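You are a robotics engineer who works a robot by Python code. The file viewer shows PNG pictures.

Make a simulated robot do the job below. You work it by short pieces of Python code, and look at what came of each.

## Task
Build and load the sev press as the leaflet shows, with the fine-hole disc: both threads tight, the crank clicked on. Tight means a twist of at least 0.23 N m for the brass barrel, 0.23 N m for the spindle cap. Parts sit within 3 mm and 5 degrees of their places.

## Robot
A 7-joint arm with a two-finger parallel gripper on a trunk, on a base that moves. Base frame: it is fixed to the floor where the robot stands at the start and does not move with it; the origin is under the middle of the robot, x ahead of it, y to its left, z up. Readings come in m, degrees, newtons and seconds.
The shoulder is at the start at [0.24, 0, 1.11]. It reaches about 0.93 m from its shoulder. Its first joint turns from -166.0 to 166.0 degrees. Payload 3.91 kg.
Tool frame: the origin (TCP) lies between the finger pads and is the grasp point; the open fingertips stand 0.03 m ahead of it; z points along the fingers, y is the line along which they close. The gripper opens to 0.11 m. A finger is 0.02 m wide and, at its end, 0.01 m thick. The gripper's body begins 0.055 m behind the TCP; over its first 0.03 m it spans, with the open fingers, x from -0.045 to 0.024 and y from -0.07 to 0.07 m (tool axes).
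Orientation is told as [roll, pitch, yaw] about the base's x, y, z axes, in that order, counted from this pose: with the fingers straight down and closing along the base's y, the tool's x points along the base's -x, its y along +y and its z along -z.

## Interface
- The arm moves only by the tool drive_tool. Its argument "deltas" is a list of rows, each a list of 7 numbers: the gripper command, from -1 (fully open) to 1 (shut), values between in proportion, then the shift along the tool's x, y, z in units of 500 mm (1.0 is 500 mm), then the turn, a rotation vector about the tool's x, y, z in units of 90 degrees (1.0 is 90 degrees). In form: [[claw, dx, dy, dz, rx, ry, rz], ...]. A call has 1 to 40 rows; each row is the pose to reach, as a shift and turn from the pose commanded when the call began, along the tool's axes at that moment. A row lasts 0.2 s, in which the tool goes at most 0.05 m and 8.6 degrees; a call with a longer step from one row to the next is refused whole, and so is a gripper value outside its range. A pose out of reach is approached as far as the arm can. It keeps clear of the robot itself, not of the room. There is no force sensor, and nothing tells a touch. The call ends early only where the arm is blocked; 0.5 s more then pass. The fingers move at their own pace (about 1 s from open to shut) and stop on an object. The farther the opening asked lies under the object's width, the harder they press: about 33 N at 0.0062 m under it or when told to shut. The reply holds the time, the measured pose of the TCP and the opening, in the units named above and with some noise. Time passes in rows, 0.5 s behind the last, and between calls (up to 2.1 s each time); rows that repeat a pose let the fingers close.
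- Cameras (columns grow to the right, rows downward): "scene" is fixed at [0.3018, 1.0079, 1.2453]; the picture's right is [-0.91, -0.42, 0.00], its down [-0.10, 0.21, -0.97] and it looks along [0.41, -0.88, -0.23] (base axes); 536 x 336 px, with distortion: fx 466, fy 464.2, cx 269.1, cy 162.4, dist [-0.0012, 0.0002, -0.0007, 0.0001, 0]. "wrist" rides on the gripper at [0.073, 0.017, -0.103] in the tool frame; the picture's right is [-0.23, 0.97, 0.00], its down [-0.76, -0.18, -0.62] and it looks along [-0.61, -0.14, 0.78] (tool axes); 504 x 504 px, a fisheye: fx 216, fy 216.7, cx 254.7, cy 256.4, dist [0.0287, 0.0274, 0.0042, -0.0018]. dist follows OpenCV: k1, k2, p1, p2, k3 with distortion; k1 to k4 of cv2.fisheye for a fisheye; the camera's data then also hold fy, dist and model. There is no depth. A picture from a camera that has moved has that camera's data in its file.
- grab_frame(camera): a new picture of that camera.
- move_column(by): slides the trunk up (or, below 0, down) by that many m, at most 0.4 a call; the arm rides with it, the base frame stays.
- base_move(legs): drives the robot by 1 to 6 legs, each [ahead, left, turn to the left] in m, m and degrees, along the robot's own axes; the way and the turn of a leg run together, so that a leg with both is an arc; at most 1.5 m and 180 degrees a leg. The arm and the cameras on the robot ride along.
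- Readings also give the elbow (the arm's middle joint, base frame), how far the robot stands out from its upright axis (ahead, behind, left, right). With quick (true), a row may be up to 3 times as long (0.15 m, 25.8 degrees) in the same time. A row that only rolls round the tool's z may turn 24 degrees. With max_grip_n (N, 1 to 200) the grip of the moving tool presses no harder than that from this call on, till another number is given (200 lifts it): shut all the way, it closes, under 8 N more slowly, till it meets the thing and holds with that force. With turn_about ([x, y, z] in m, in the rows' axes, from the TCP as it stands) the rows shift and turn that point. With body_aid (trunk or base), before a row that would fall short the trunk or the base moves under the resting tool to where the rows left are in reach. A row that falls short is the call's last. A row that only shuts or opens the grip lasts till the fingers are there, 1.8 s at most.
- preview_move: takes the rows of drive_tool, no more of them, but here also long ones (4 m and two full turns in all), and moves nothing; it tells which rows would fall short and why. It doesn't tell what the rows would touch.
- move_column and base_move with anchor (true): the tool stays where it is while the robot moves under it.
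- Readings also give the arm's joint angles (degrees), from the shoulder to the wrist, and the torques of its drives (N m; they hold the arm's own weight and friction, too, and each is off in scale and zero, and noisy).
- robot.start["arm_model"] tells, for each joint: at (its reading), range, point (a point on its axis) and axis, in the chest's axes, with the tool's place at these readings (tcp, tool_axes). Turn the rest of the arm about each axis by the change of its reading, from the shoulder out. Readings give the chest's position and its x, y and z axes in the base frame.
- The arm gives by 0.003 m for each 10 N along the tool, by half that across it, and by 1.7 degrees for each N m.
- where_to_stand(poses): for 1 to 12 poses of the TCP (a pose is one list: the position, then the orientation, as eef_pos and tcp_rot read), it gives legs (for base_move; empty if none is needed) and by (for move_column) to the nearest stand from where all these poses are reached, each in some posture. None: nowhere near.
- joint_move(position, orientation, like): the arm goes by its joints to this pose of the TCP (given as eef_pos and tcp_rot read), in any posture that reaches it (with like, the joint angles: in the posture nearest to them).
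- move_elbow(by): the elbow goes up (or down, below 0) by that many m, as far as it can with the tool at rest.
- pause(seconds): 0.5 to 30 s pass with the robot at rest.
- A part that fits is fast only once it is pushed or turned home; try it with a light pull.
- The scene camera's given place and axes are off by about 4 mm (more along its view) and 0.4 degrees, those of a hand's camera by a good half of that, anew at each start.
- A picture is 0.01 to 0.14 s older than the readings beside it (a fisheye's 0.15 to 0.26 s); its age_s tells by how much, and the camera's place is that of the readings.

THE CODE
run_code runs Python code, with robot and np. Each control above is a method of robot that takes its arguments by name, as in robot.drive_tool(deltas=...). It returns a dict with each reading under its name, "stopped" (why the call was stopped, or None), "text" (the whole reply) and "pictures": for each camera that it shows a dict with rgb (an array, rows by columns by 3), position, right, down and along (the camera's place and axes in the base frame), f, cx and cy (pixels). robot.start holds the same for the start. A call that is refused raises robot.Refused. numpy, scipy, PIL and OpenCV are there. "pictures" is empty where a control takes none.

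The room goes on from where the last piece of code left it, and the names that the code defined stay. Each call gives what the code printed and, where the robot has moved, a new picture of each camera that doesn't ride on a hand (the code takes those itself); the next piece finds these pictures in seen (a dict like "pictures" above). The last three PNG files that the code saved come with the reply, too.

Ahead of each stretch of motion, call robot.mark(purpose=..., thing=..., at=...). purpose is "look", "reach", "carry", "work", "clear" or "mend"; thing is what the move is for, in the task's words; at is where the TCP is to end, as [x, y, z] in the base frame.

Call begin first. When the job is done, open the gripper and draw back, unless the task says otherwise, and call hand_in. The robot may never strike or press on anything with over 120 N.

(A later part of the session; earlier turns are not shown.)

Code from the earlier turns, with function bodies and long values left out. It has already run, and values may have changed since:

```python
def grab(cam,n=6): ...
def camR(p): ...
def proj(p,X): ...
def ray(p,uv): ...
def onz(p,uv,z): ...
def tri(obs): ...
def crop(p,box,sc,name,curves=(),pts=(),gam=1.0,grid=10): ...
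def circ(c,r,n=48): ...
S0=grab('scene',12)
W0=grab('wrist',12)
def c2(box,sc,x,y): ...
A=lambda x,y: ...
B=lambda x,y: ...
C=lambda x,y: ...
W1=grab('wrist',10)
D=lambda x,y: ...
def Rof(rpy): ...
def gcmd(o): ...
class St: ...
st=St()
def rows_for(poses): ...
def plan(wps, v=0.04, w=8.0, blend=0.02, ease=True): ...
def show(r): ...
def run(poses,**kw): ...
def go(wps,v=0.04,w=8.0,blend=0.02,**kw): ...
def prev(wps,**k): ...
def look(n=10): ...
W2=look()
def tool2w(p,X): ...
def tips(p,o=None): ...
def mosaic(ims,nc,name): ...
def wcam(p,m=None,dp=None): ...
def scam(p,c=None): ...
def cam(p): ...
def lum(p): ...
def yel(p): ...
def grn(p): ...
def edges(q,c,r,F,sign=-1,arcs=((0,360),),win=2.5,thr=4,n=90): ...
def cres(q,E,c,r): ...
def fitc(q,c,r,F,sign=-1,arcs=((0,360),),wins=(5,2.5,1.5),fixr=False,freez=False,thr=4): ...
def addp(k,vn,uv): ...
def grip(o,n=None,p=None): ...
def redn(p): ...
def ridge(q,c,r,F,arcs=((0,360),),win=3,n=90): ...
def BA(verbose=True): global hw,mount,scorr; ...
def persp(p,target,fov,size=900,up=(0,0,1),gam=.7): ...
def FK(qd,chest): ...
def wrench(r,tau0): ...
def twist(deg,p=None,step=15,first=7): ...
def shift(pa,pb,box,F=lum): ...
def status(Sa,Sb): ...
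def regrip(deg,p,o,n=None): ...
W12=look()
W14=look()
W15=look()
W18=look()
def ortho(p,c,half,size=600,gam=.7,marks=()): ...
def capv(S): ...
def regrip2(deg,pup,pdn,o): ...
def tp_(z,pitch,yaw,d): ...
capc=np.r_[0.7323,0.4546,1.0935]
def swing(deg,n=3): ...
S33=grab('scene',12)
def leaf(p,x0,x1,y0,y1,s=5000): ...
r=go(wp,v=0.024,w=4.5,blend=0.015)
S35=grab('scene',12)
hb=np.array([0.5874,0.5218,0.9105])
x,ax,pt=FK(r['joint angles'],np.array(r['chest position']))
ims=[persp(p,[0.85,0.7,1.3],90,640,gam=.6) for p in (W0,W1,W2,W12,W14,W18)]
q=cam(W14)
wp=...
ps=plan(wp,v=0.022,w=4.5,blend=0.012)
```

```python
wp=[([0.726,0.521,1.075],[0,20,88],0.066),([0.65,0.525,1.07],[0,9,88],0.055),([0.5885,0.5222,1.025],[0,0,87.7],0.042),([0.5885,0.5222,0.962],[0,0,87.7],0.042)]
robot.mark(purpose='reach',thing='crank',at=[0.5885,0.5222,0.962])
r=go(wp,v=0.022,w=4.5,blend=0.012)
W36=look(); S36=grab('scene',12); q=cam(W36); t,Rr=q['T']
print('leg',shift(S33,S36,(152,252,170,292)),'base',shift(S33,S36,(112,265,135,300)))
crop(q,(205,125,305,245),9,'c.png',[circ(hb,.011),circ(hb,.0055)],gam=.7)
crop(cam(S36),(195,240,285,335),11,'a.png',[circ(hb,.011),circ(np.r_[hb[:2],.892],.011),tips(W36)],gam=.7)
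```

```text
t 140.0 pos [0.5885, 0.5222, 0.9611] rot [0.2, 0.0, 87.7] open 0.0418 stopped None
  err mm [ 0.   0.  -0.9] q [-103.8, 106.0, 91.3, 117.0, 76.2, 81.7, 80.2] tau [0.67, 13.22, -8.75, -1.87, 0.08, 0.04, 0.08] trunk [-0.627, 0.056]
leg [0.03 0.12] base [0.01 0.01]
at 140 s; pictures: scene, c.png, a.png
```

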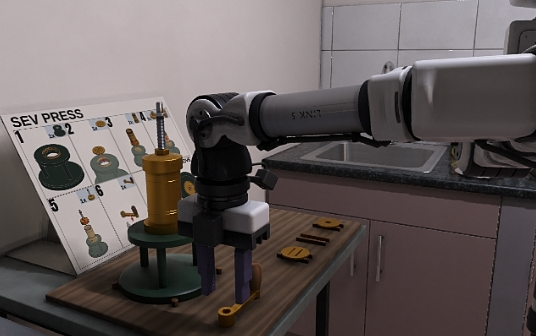

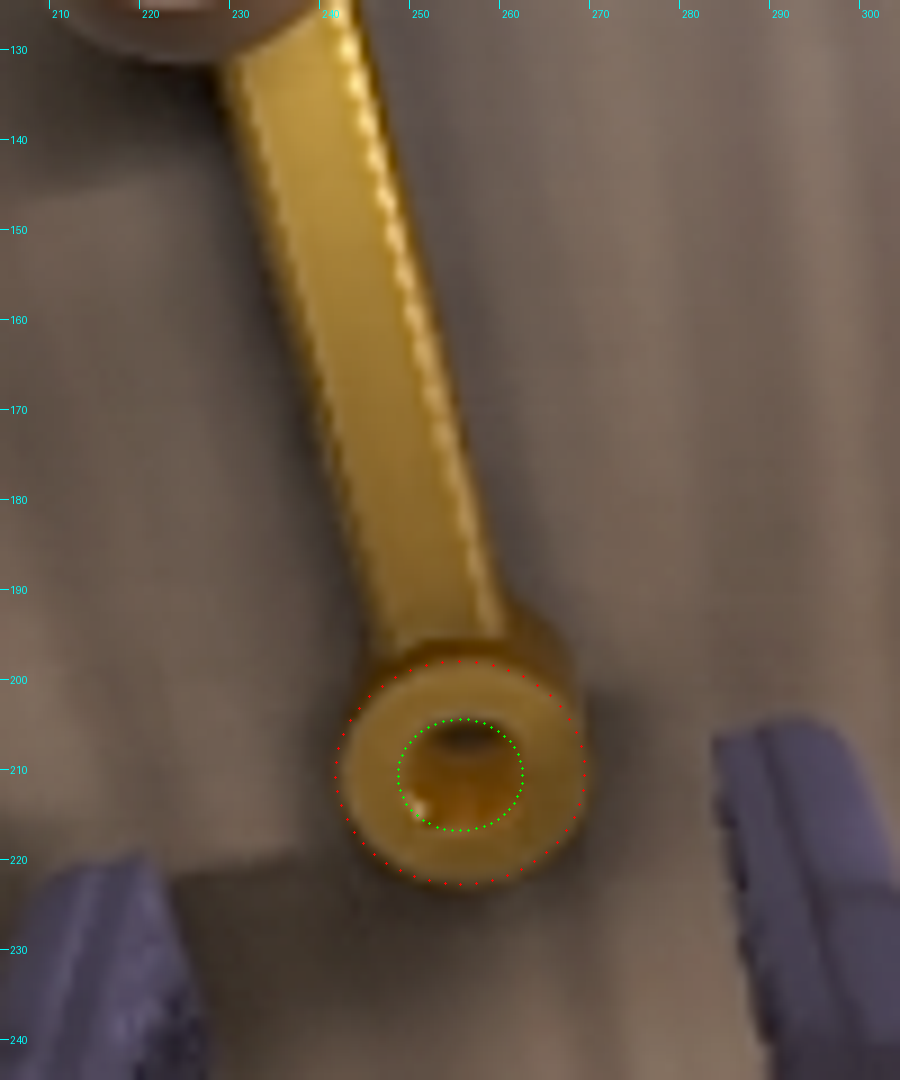

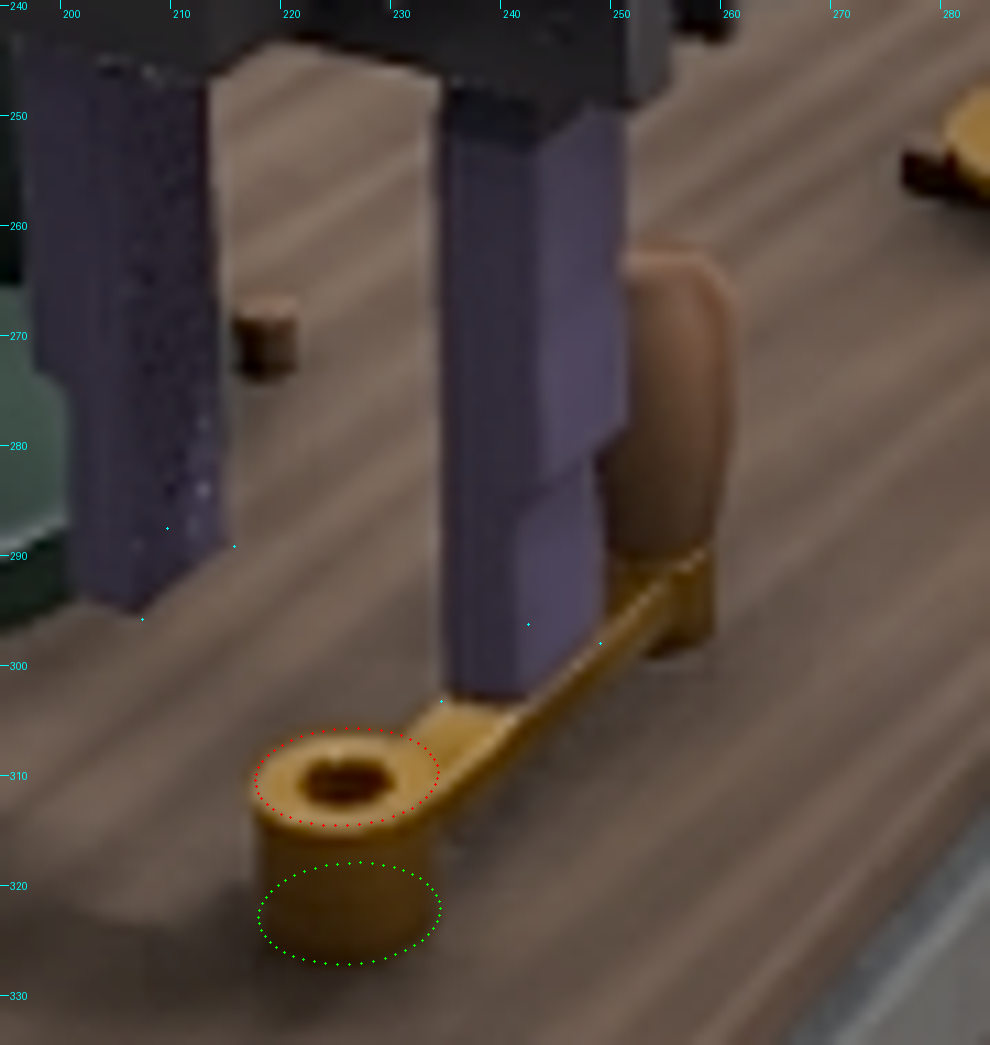

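```python
tau0=np.array(r['joint torques'])
robot.mark(purpose='reach',thing='crank',at=[0.5873,0.5218,0.9252])
ps=plan([([0.5873,0.5218,0.9252],None,0.034)],v=0.015)
ps+=[ps[-1]]+[(ps[-1][0],ps[-1][1],0.0)]*2
r=run(ps); print(wrench(r,tau0))
W37=look(); q=cam(W37); t,Rr=q['T']
crop(q,(205,135,305,255),9,'c.png',[circ(np.r_[t[:2],.910],.011),circ(np.r_[t[:2],.910],.0055)],gam=.6)
```

```text
t 142.1 pos [0.5873, 0.5221, 0.9249] rot [0.2, 0.1, 87.7] open 0.0212 stopped None
  err mm [ 0.   0.3 -0.3] q [-103.1, 103.5, 95.5, 117.9, 80.4, 79.0, 79.1] tau [0.67, 13.57, -9.31, -1.37, -0.02, 0.07, 0.09] trunk [-0.627, 0.056]
[-1.47 -1.4   1.72  0.19 -0.25 -0.01]
at 142 s; pictures: scene, c.png
```

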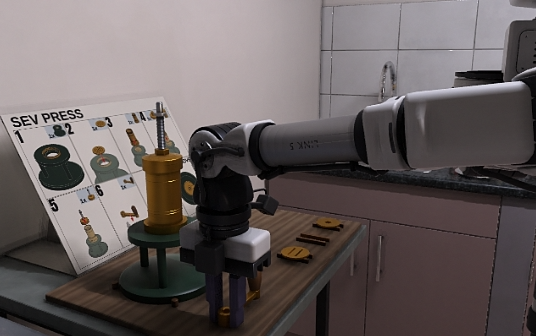

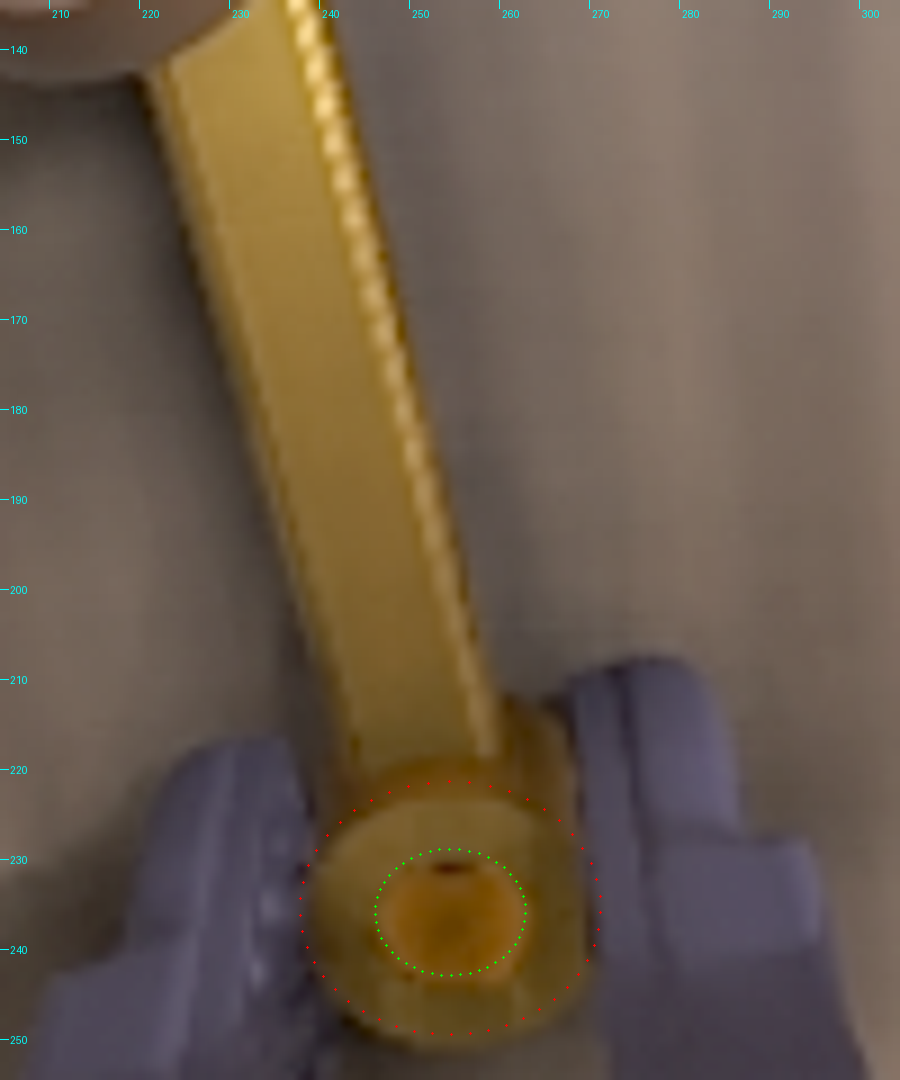

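```python
wp=[([0.5873,0.5218,0.98],None,None),([0.61,0.47,1.14],None,None),([0.65,0.452,1.226],None,None),([0.7325,0.4545,1.226],None,None),([0.7325,0.4545,1.215],None,None)]
prev(wp,v=0.028)
```

```text
every row is in reach
at 142 s; pictures: scene
```

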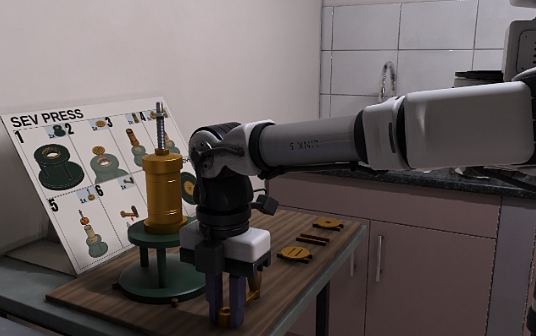

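```python
robot.mark(purpose='carry',thing='crank',at=[0.7325,0.4545,1.215])
r=go(wp,v=0.028,blend=0.02)
W38=look(); S38=grab('scene',14); q=cam(W38); qs=cam(S38); t,Rr=q['T']
pin=np.array([0.7322,0.4546,1.175])
crop(q,(195,125,315,260),9,'c.png',[circ(t-[0,0,.015],.011),circ(t-[0,0,.015],.0055),circ(capc,.03),circ(pin-[0,0,.016],.009)],gam=.6)
crop(qs,(130,55,205,130),14,'a.png',[circ(t-[0,0,.033],.011),circ(pin,.004),circ(pin-[0,0,.016],.009)],gam=.6)
```

```text
t 145.9 pos [0.7316, 0.4536, 1.2132] rot [0.2, -0.1, 87.7] open 0.0212 stopped None
  err mm [-0.9 -0.9 -1.8] q [-72.4, 114.1, 69.6, 80.5, 67.8, 112.5, 75.3] tau [-0.03, 15.47, -8.26, -2.07, 0.03, -0.03, 0.14] trunk [-0.627, 0.056]
at 146 s; pictures: scene, c.png, a.png
```

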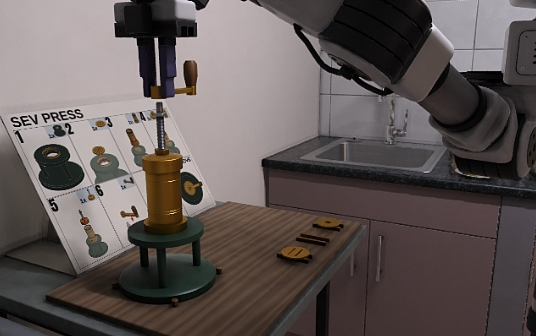

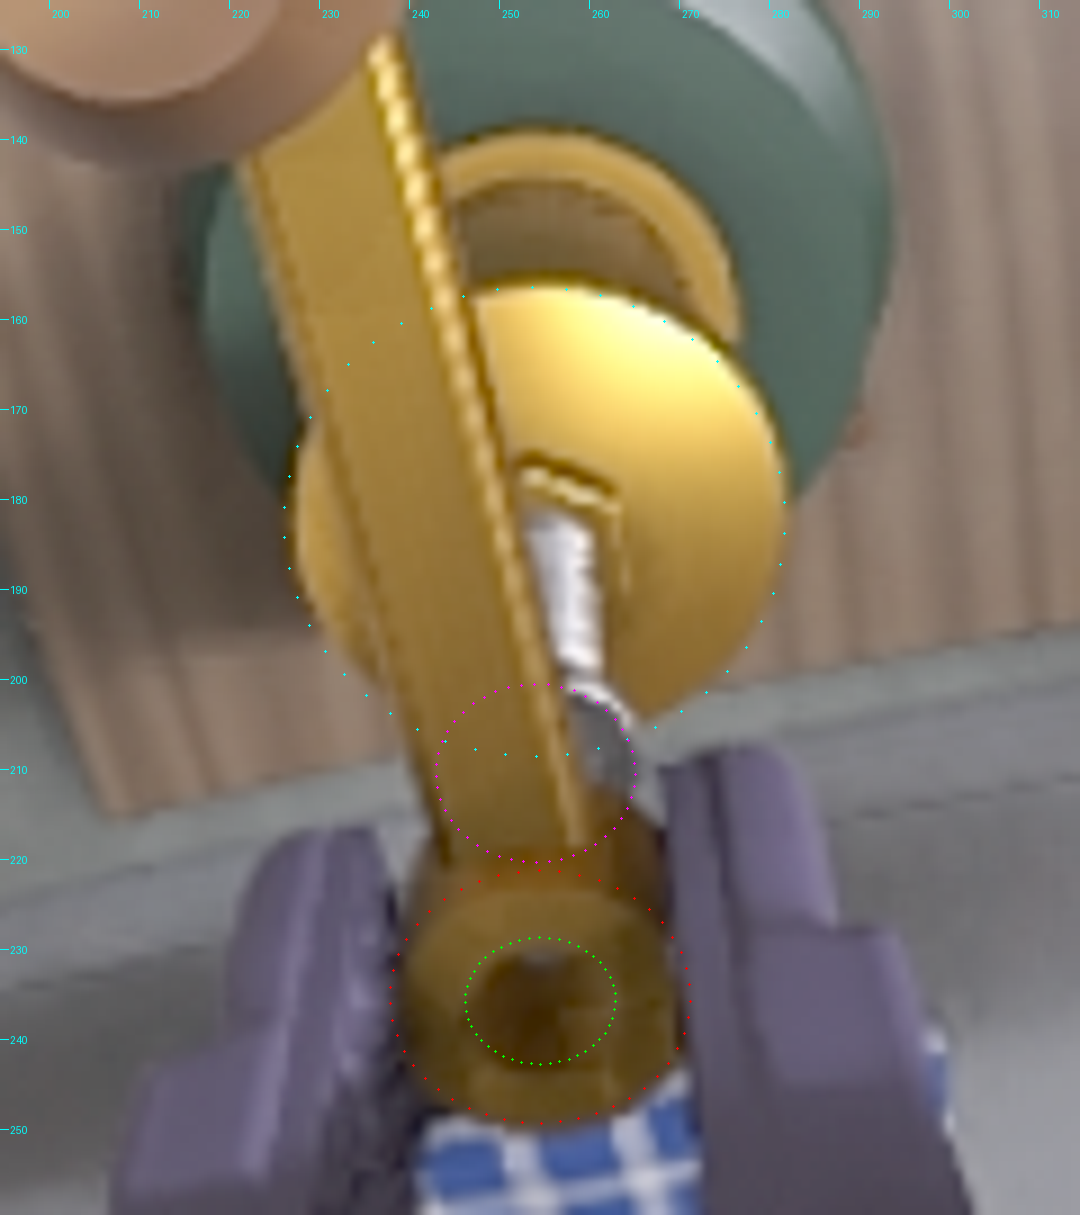

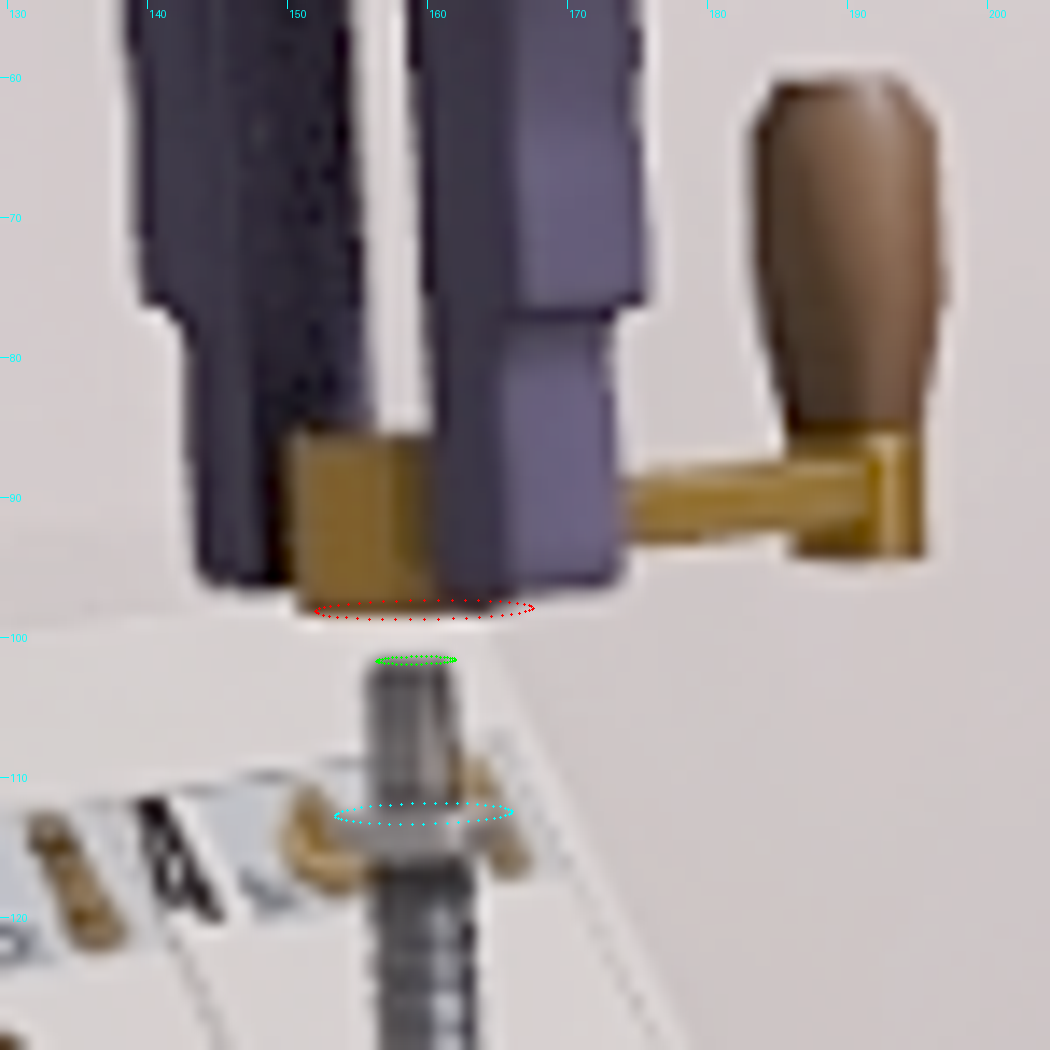

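```python
tauF=np.array(r['joint torques'])
robot.mark(purpose='carry',thing='crank',at=[0.7319,0.4546,1.1945])
r=go([([0.7319,0.4546,1.211],None,None),([0.7319,0.4546,1.2025],None,None)],v=0.005,blend=0.001); wr=wrench(r,tauF); print(wr)
if wr[2]>-8 and r['eef_pos'][2]<1.205:
    r=go([([0.7319,0.4546,1.194],None,None)],v=0.004); print(wrench(r,tauF))
S39=grab('scene',14); qs=cam(S39); W39=look()
crop(qs,(130,65,205,140),14,'a.png',[circ(pin,.004),circ(pin-[0,0,.016],.009)],gam=.6)
```

```text
t 147.1 pos [0.7321, 0.4541, 1.2011] rot [0.2, 0.0, 87.7] open 0.0212 stopped None
  err mm [ 0.2 -0.5 -1.4] q [-73.1, 113.0, 69.9, 82.3, 68.3, 111.5, 74.7] tau [0.35, 15.66, -8.67, -2.32, -0.04, 0.02, 0.08] trunk [-0.627, 0.056]
[ 1.43 -0.08  1.58 -0.07  0.37  0.06]
t 148.2 pos [0.7316, 0.4543, 1.1953] rot [0.2, 0.0, 87.7] open 0.0212 stopped None
  err mm [-0.3 -0.3  1.3] q [-73.4, 112.3, 70.2, 83.2, 68.6, 110.9, 74.5] tau [0.37, 14.51, -7.45, -1.67, 0.03, 0.0, 0.04] trunk [-0.627, 0.056]
[ 0.61 -0.66 -2.55  0.1   0.16  0.1 ]
at 148 s; pictures: scene, a.png
```

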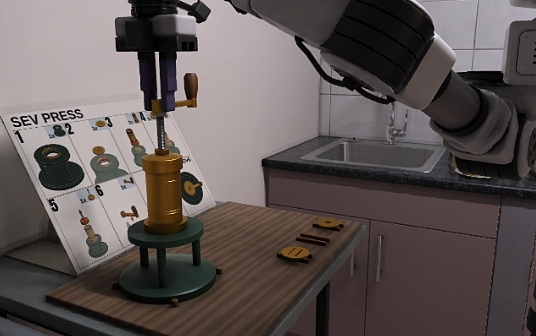

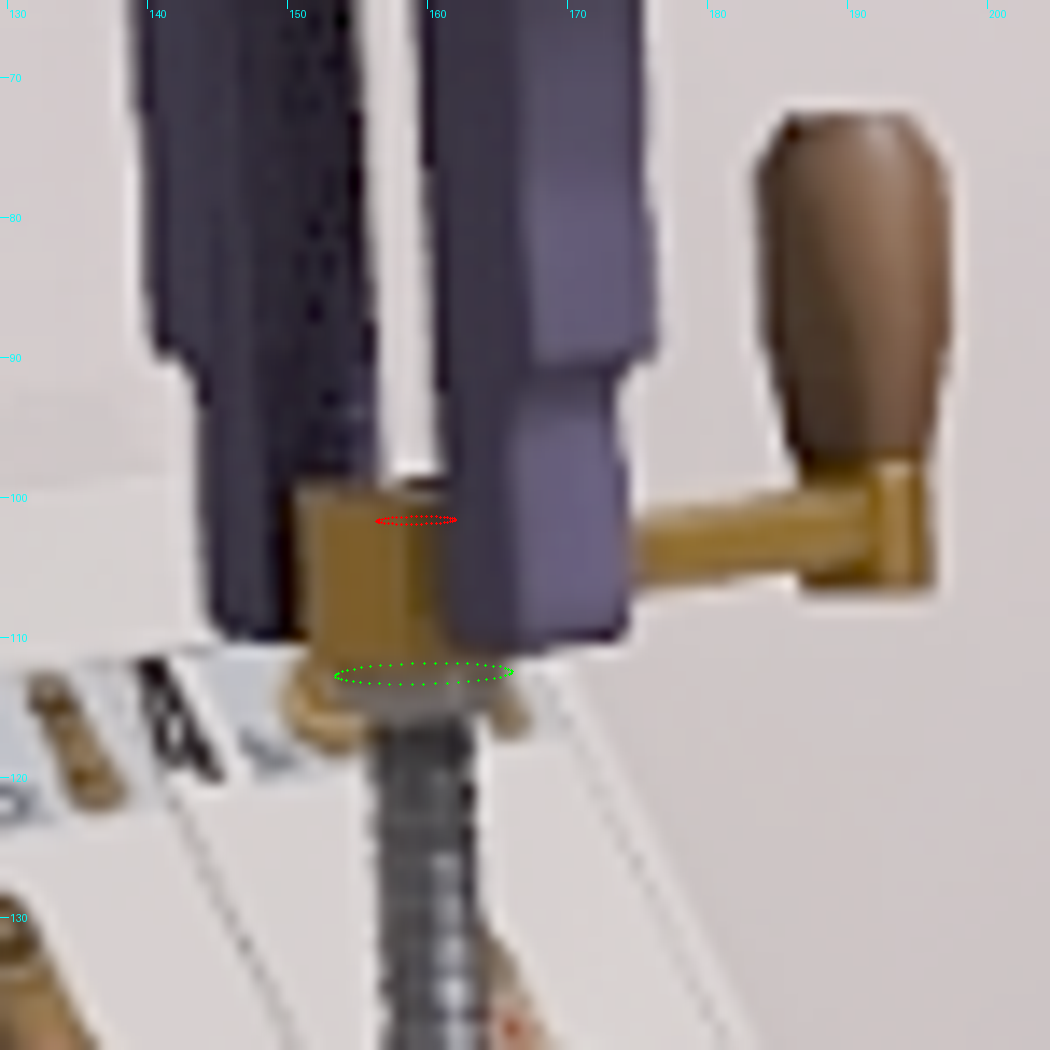

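```python
robot.mark(purpose='work',thing='crank',at=[0.7319,0.4546,1.1875])
r=go([([0.7319,0.4546,1.1870],None,None)],v=0.003); print(wrench(r,tauF))
S40=grab('scene',14); qs=cam(S40); W40=look()
print('handle shift',shift(S39,S40,(180,68,200,110)),'finger',shift(S39,S40,(136,80,148,104)),'spindle',shift(S39,S40,(140,148,184,156)))
mosaic([crop(cam(s_),(135,65,205,125),11,None,[circ(pin,.004),circ(pin-[0,0,.016],.009)],gam=.6) for s_ in (S39,S40)]+[crop(cam(w_),(220,200,290,260),11,None,gam=.5) for w_ in (W39,W40)],2,'a.png')
```

```text
t 149.1 pos [0.7312, 0.4536, 1.1931] rot [-0.2, 0.0, 87.8] open 0.0212 stopped None
  err mm [-0.7 -1.   6.1] q [-73.4, 112.1, 70.2, 83.5, 68.7, 110.6, 74.4] tau [-1.0, 9.7, -2.65, 0.0, -0.16, 0.97, 0.15] trunk [-0.627, 0.056]
[-3.870e+00  2.800e-01 -1.607e+01  5.000e-02  2.100e-01 -1.000e-02]
handle shift [0.12 0.61] finger [0.27 0.56] spindle [0.02 0.03]
at 149 s; pictures: scene, a.png
```

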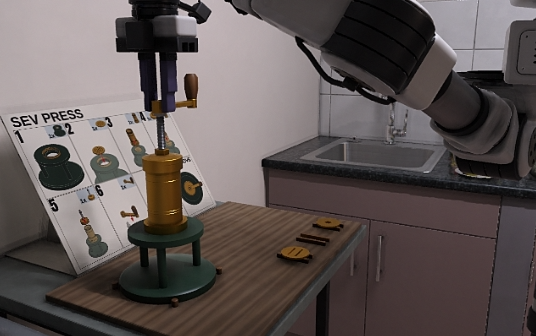

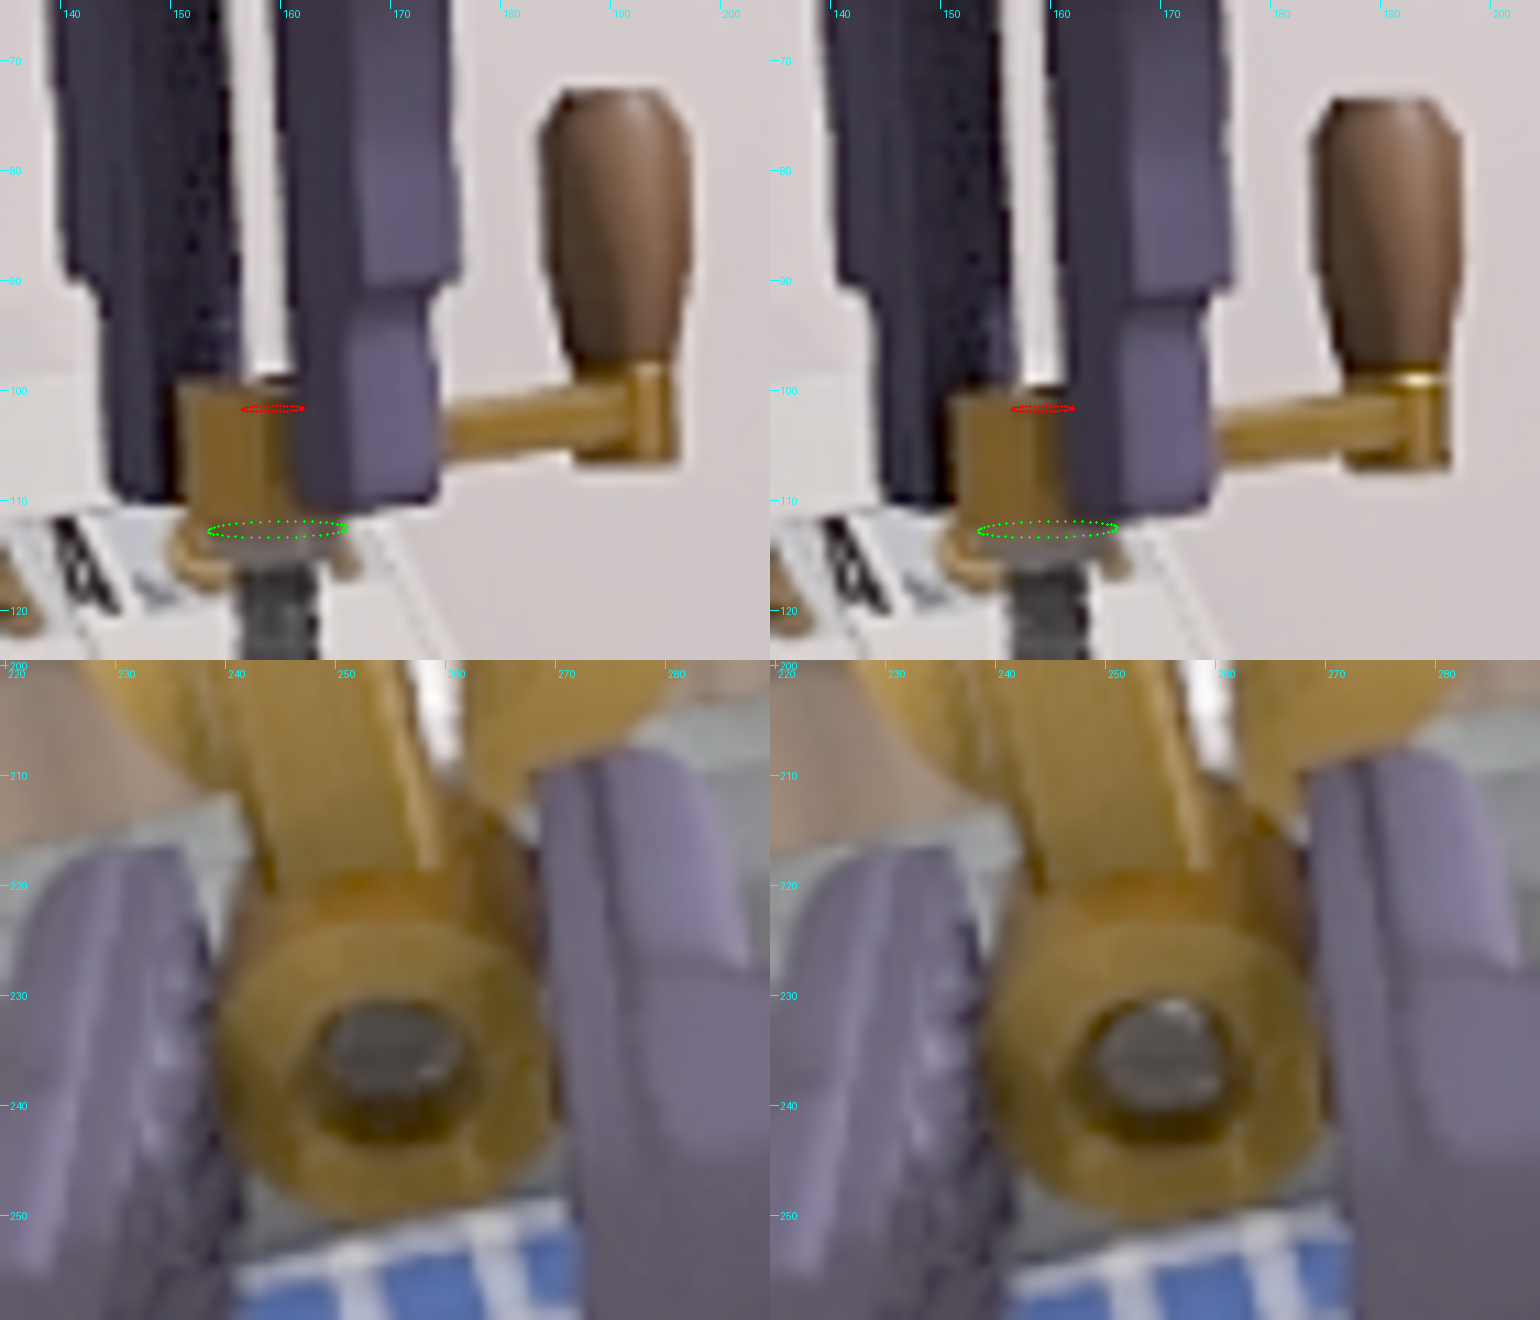

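```python
robot.mark(purpose='work',thing='crank',at=[0.7319,0.4546,1.1962])
r=go([([0.7319,0.4546,1.1962],None,None)],v=0.004); print(wrench(r,tauF))
S41=grab('scene',14); W41=look()
print('handle shift vs pressed',shift(S40,S41,(180,68,200,110)),'finger',shift(S40,S41,(136,80,148,104)),'cap',shift(S40,S41,(140,148,184,156)))
mosaic([crop(cam(s_),(135,65,205,125),11,None,[circ(pin,.004),circ(pin-[0,0,.016],.009)],gam=.6) for s_ in (S40,S41)],2,'a.png')
```

```text
t 150.0 pos [0.7314, 0.4538, 1.1931] rot [-0.1, 0.1, 87.8] open 0.0212 stopped None
  err mm [-0.5 -0.8 -3.1] q [-73.5, 112.2, 70.1, 83.4, 68.6, 110.7, 74.4] tau [-0.27, 17.57, -9.26, -3.55, 0.37, 0.48, 0.13] trunk [-0.627, 0.056]
[ 4.02  2.5   7.4  -0.    1.21  0.01]
handle shift vs pressed [-0.14 -0.06] finger [-0.26  0.02] cap [-0.02 -0.02]
at 150 s; pictures: scene, a.png
```

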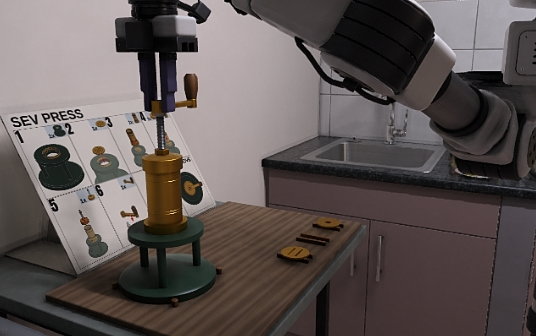

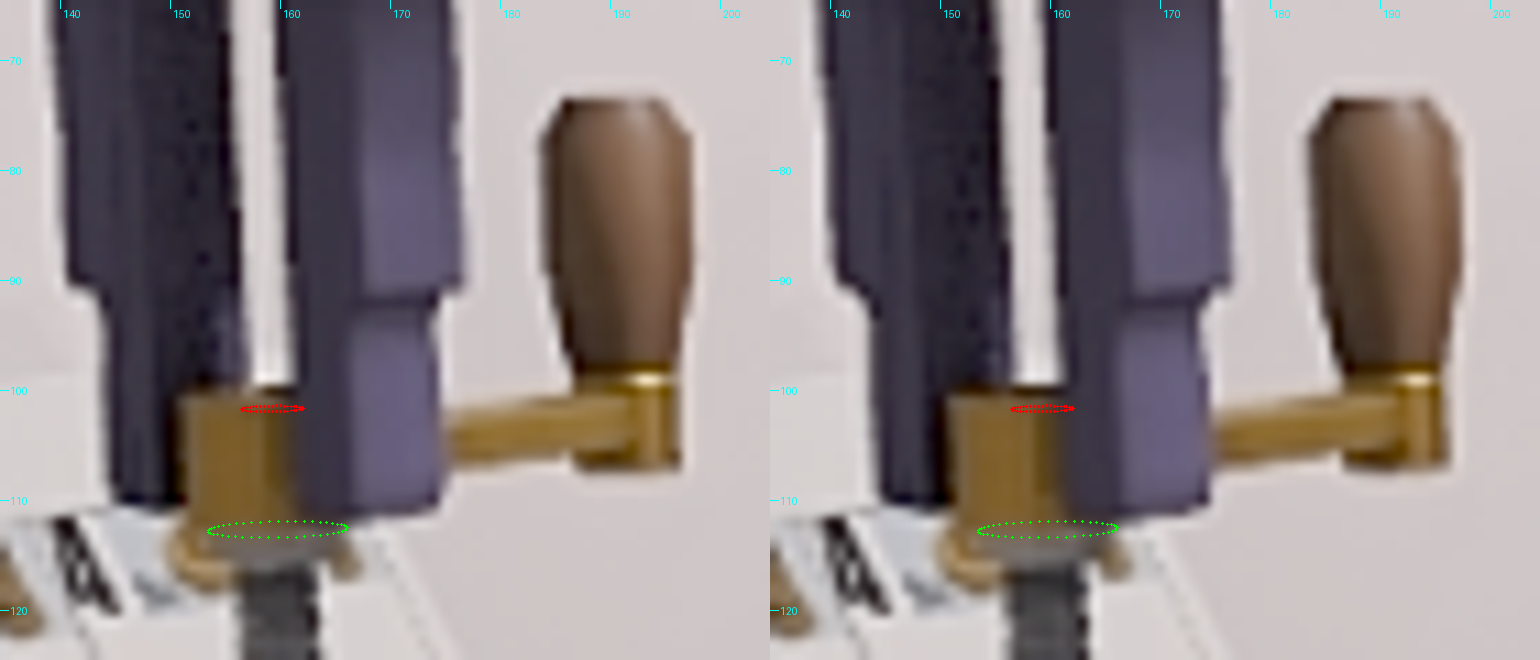

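```python
robot.mark(purpose='clear',thing='crank',at=[0.585,0.42,1.222])
pn=np.array([0.7319,0.4546,1.1940])
r=run([(pn,st.rpy,0.06),(pn,st.rpy,0.06)])
wp=[([0.7319,0.4546,1.226],None,0.075),([0.66,0.445,1.226],None,0.11),([0.585,0.42,1.222],None,0.11)]
prev(wp,v=0.025,blend=0.01)
r=go(wp,v=0.025,blend=0.01)
S42=grab('scene',14); W42=look(); qs=cam(S42)
print('handle',shift(S41,S42,(180,68,200,110)),'leg vs start',shift(S0,S42,(152,252,170,292)),'star',shift(S0,S42,(310,214,345,232)),'slot',shift(S0,S42,(274,243,315,265)),'leaflet',shift(S0,S42,(5,105,90,200)))
crop(qs,(95,55,245,315),5,'a.png',gam=.7)
crop(cam(W42),(0,0,504,504),2,'w.png',grid=50)
```

```text
t 151.1 pos [0.7307, 0.4536, 1.1932] rot [-0.1, 0.1, 87.8] open 0.0602 stopped None
  err mm [-1.2 -1.  -0.8] q [-73.5, 112.2, 70.1, 83.4, 68.6, 110.8, 74.5] tau [0.9, 15.88, -8.49, -2.09, -0.02, 0.07, 0.08] trunk [-0.627, 0.056]
every row is in reach
t 153.3 pos [0.5841, 0.4192, 1.2223] rot [-0.3, 0.0, 87.8] open 0.1092 stopped None
  err mm [-0.9 -0.8  0.3] q [-93.5, 111.3, 54.1, 107.7, 56.0, 113.9, 63.7] tau [0.03, 11.7, -7.46, -3.5, -0.07, 0.14, 0.14] trunk [-0.627, 0.056]
handle [0.06 0.02] leg vs start [0.1  0.07] star [ 0.06 -0.03] slot [ 0.1  -0.06] leaflet [ 0. -0.]
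at 153 s; pictures: scene, a.png, w.png
```

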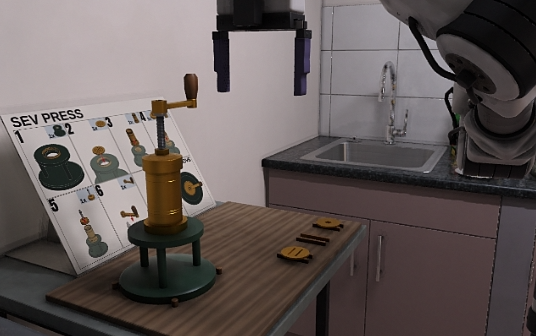

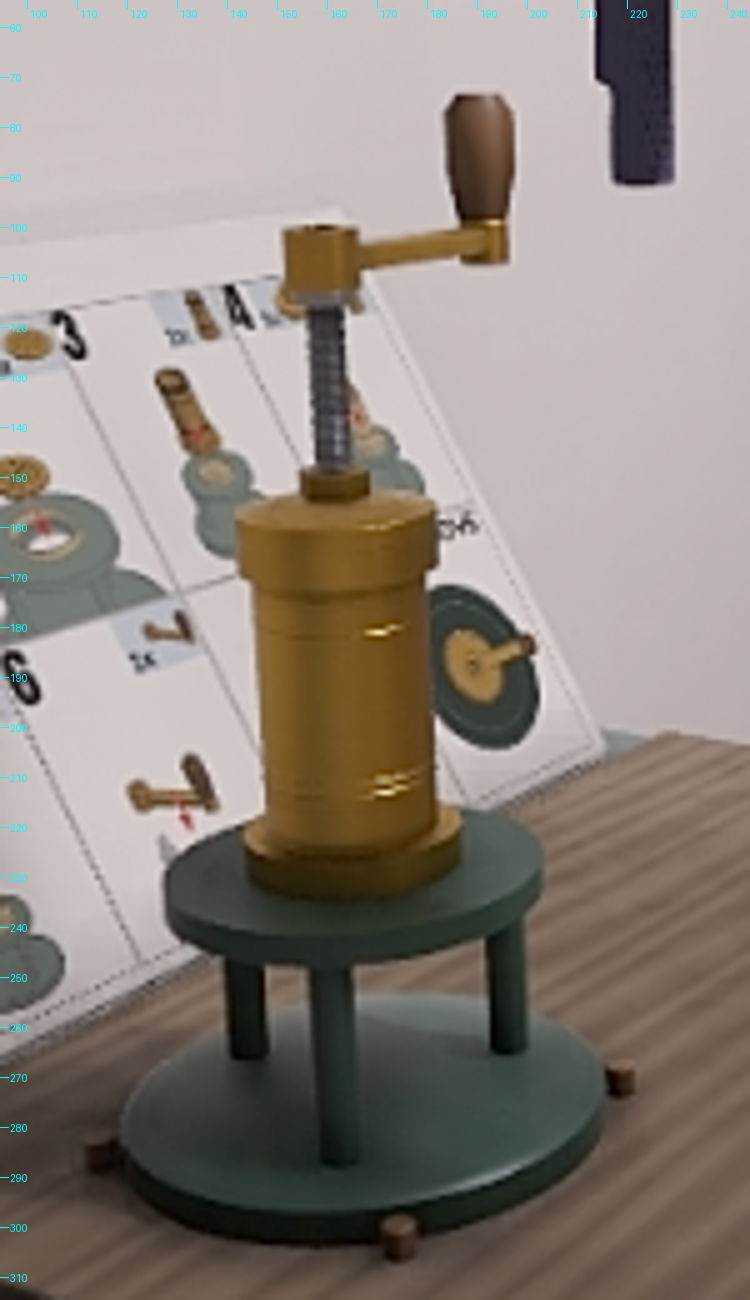

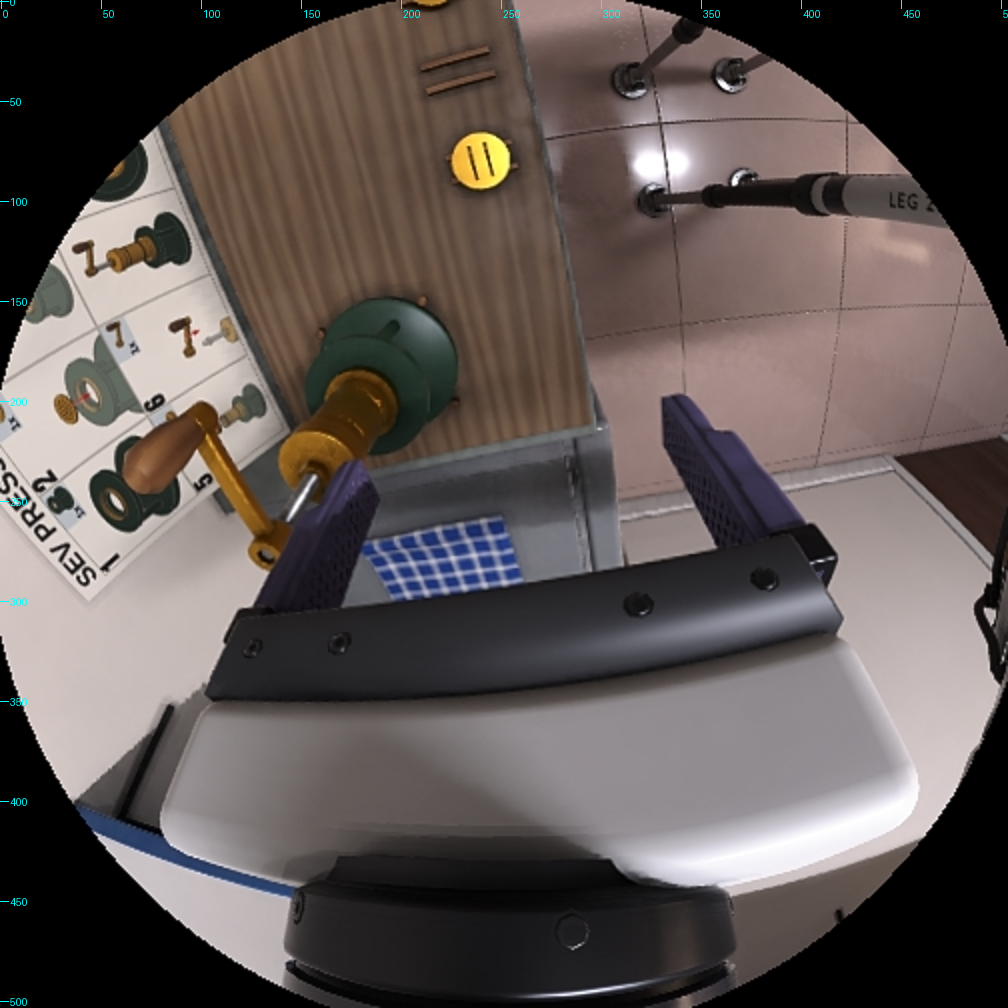

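Request:
hand_in()

```text
Handed in.
```

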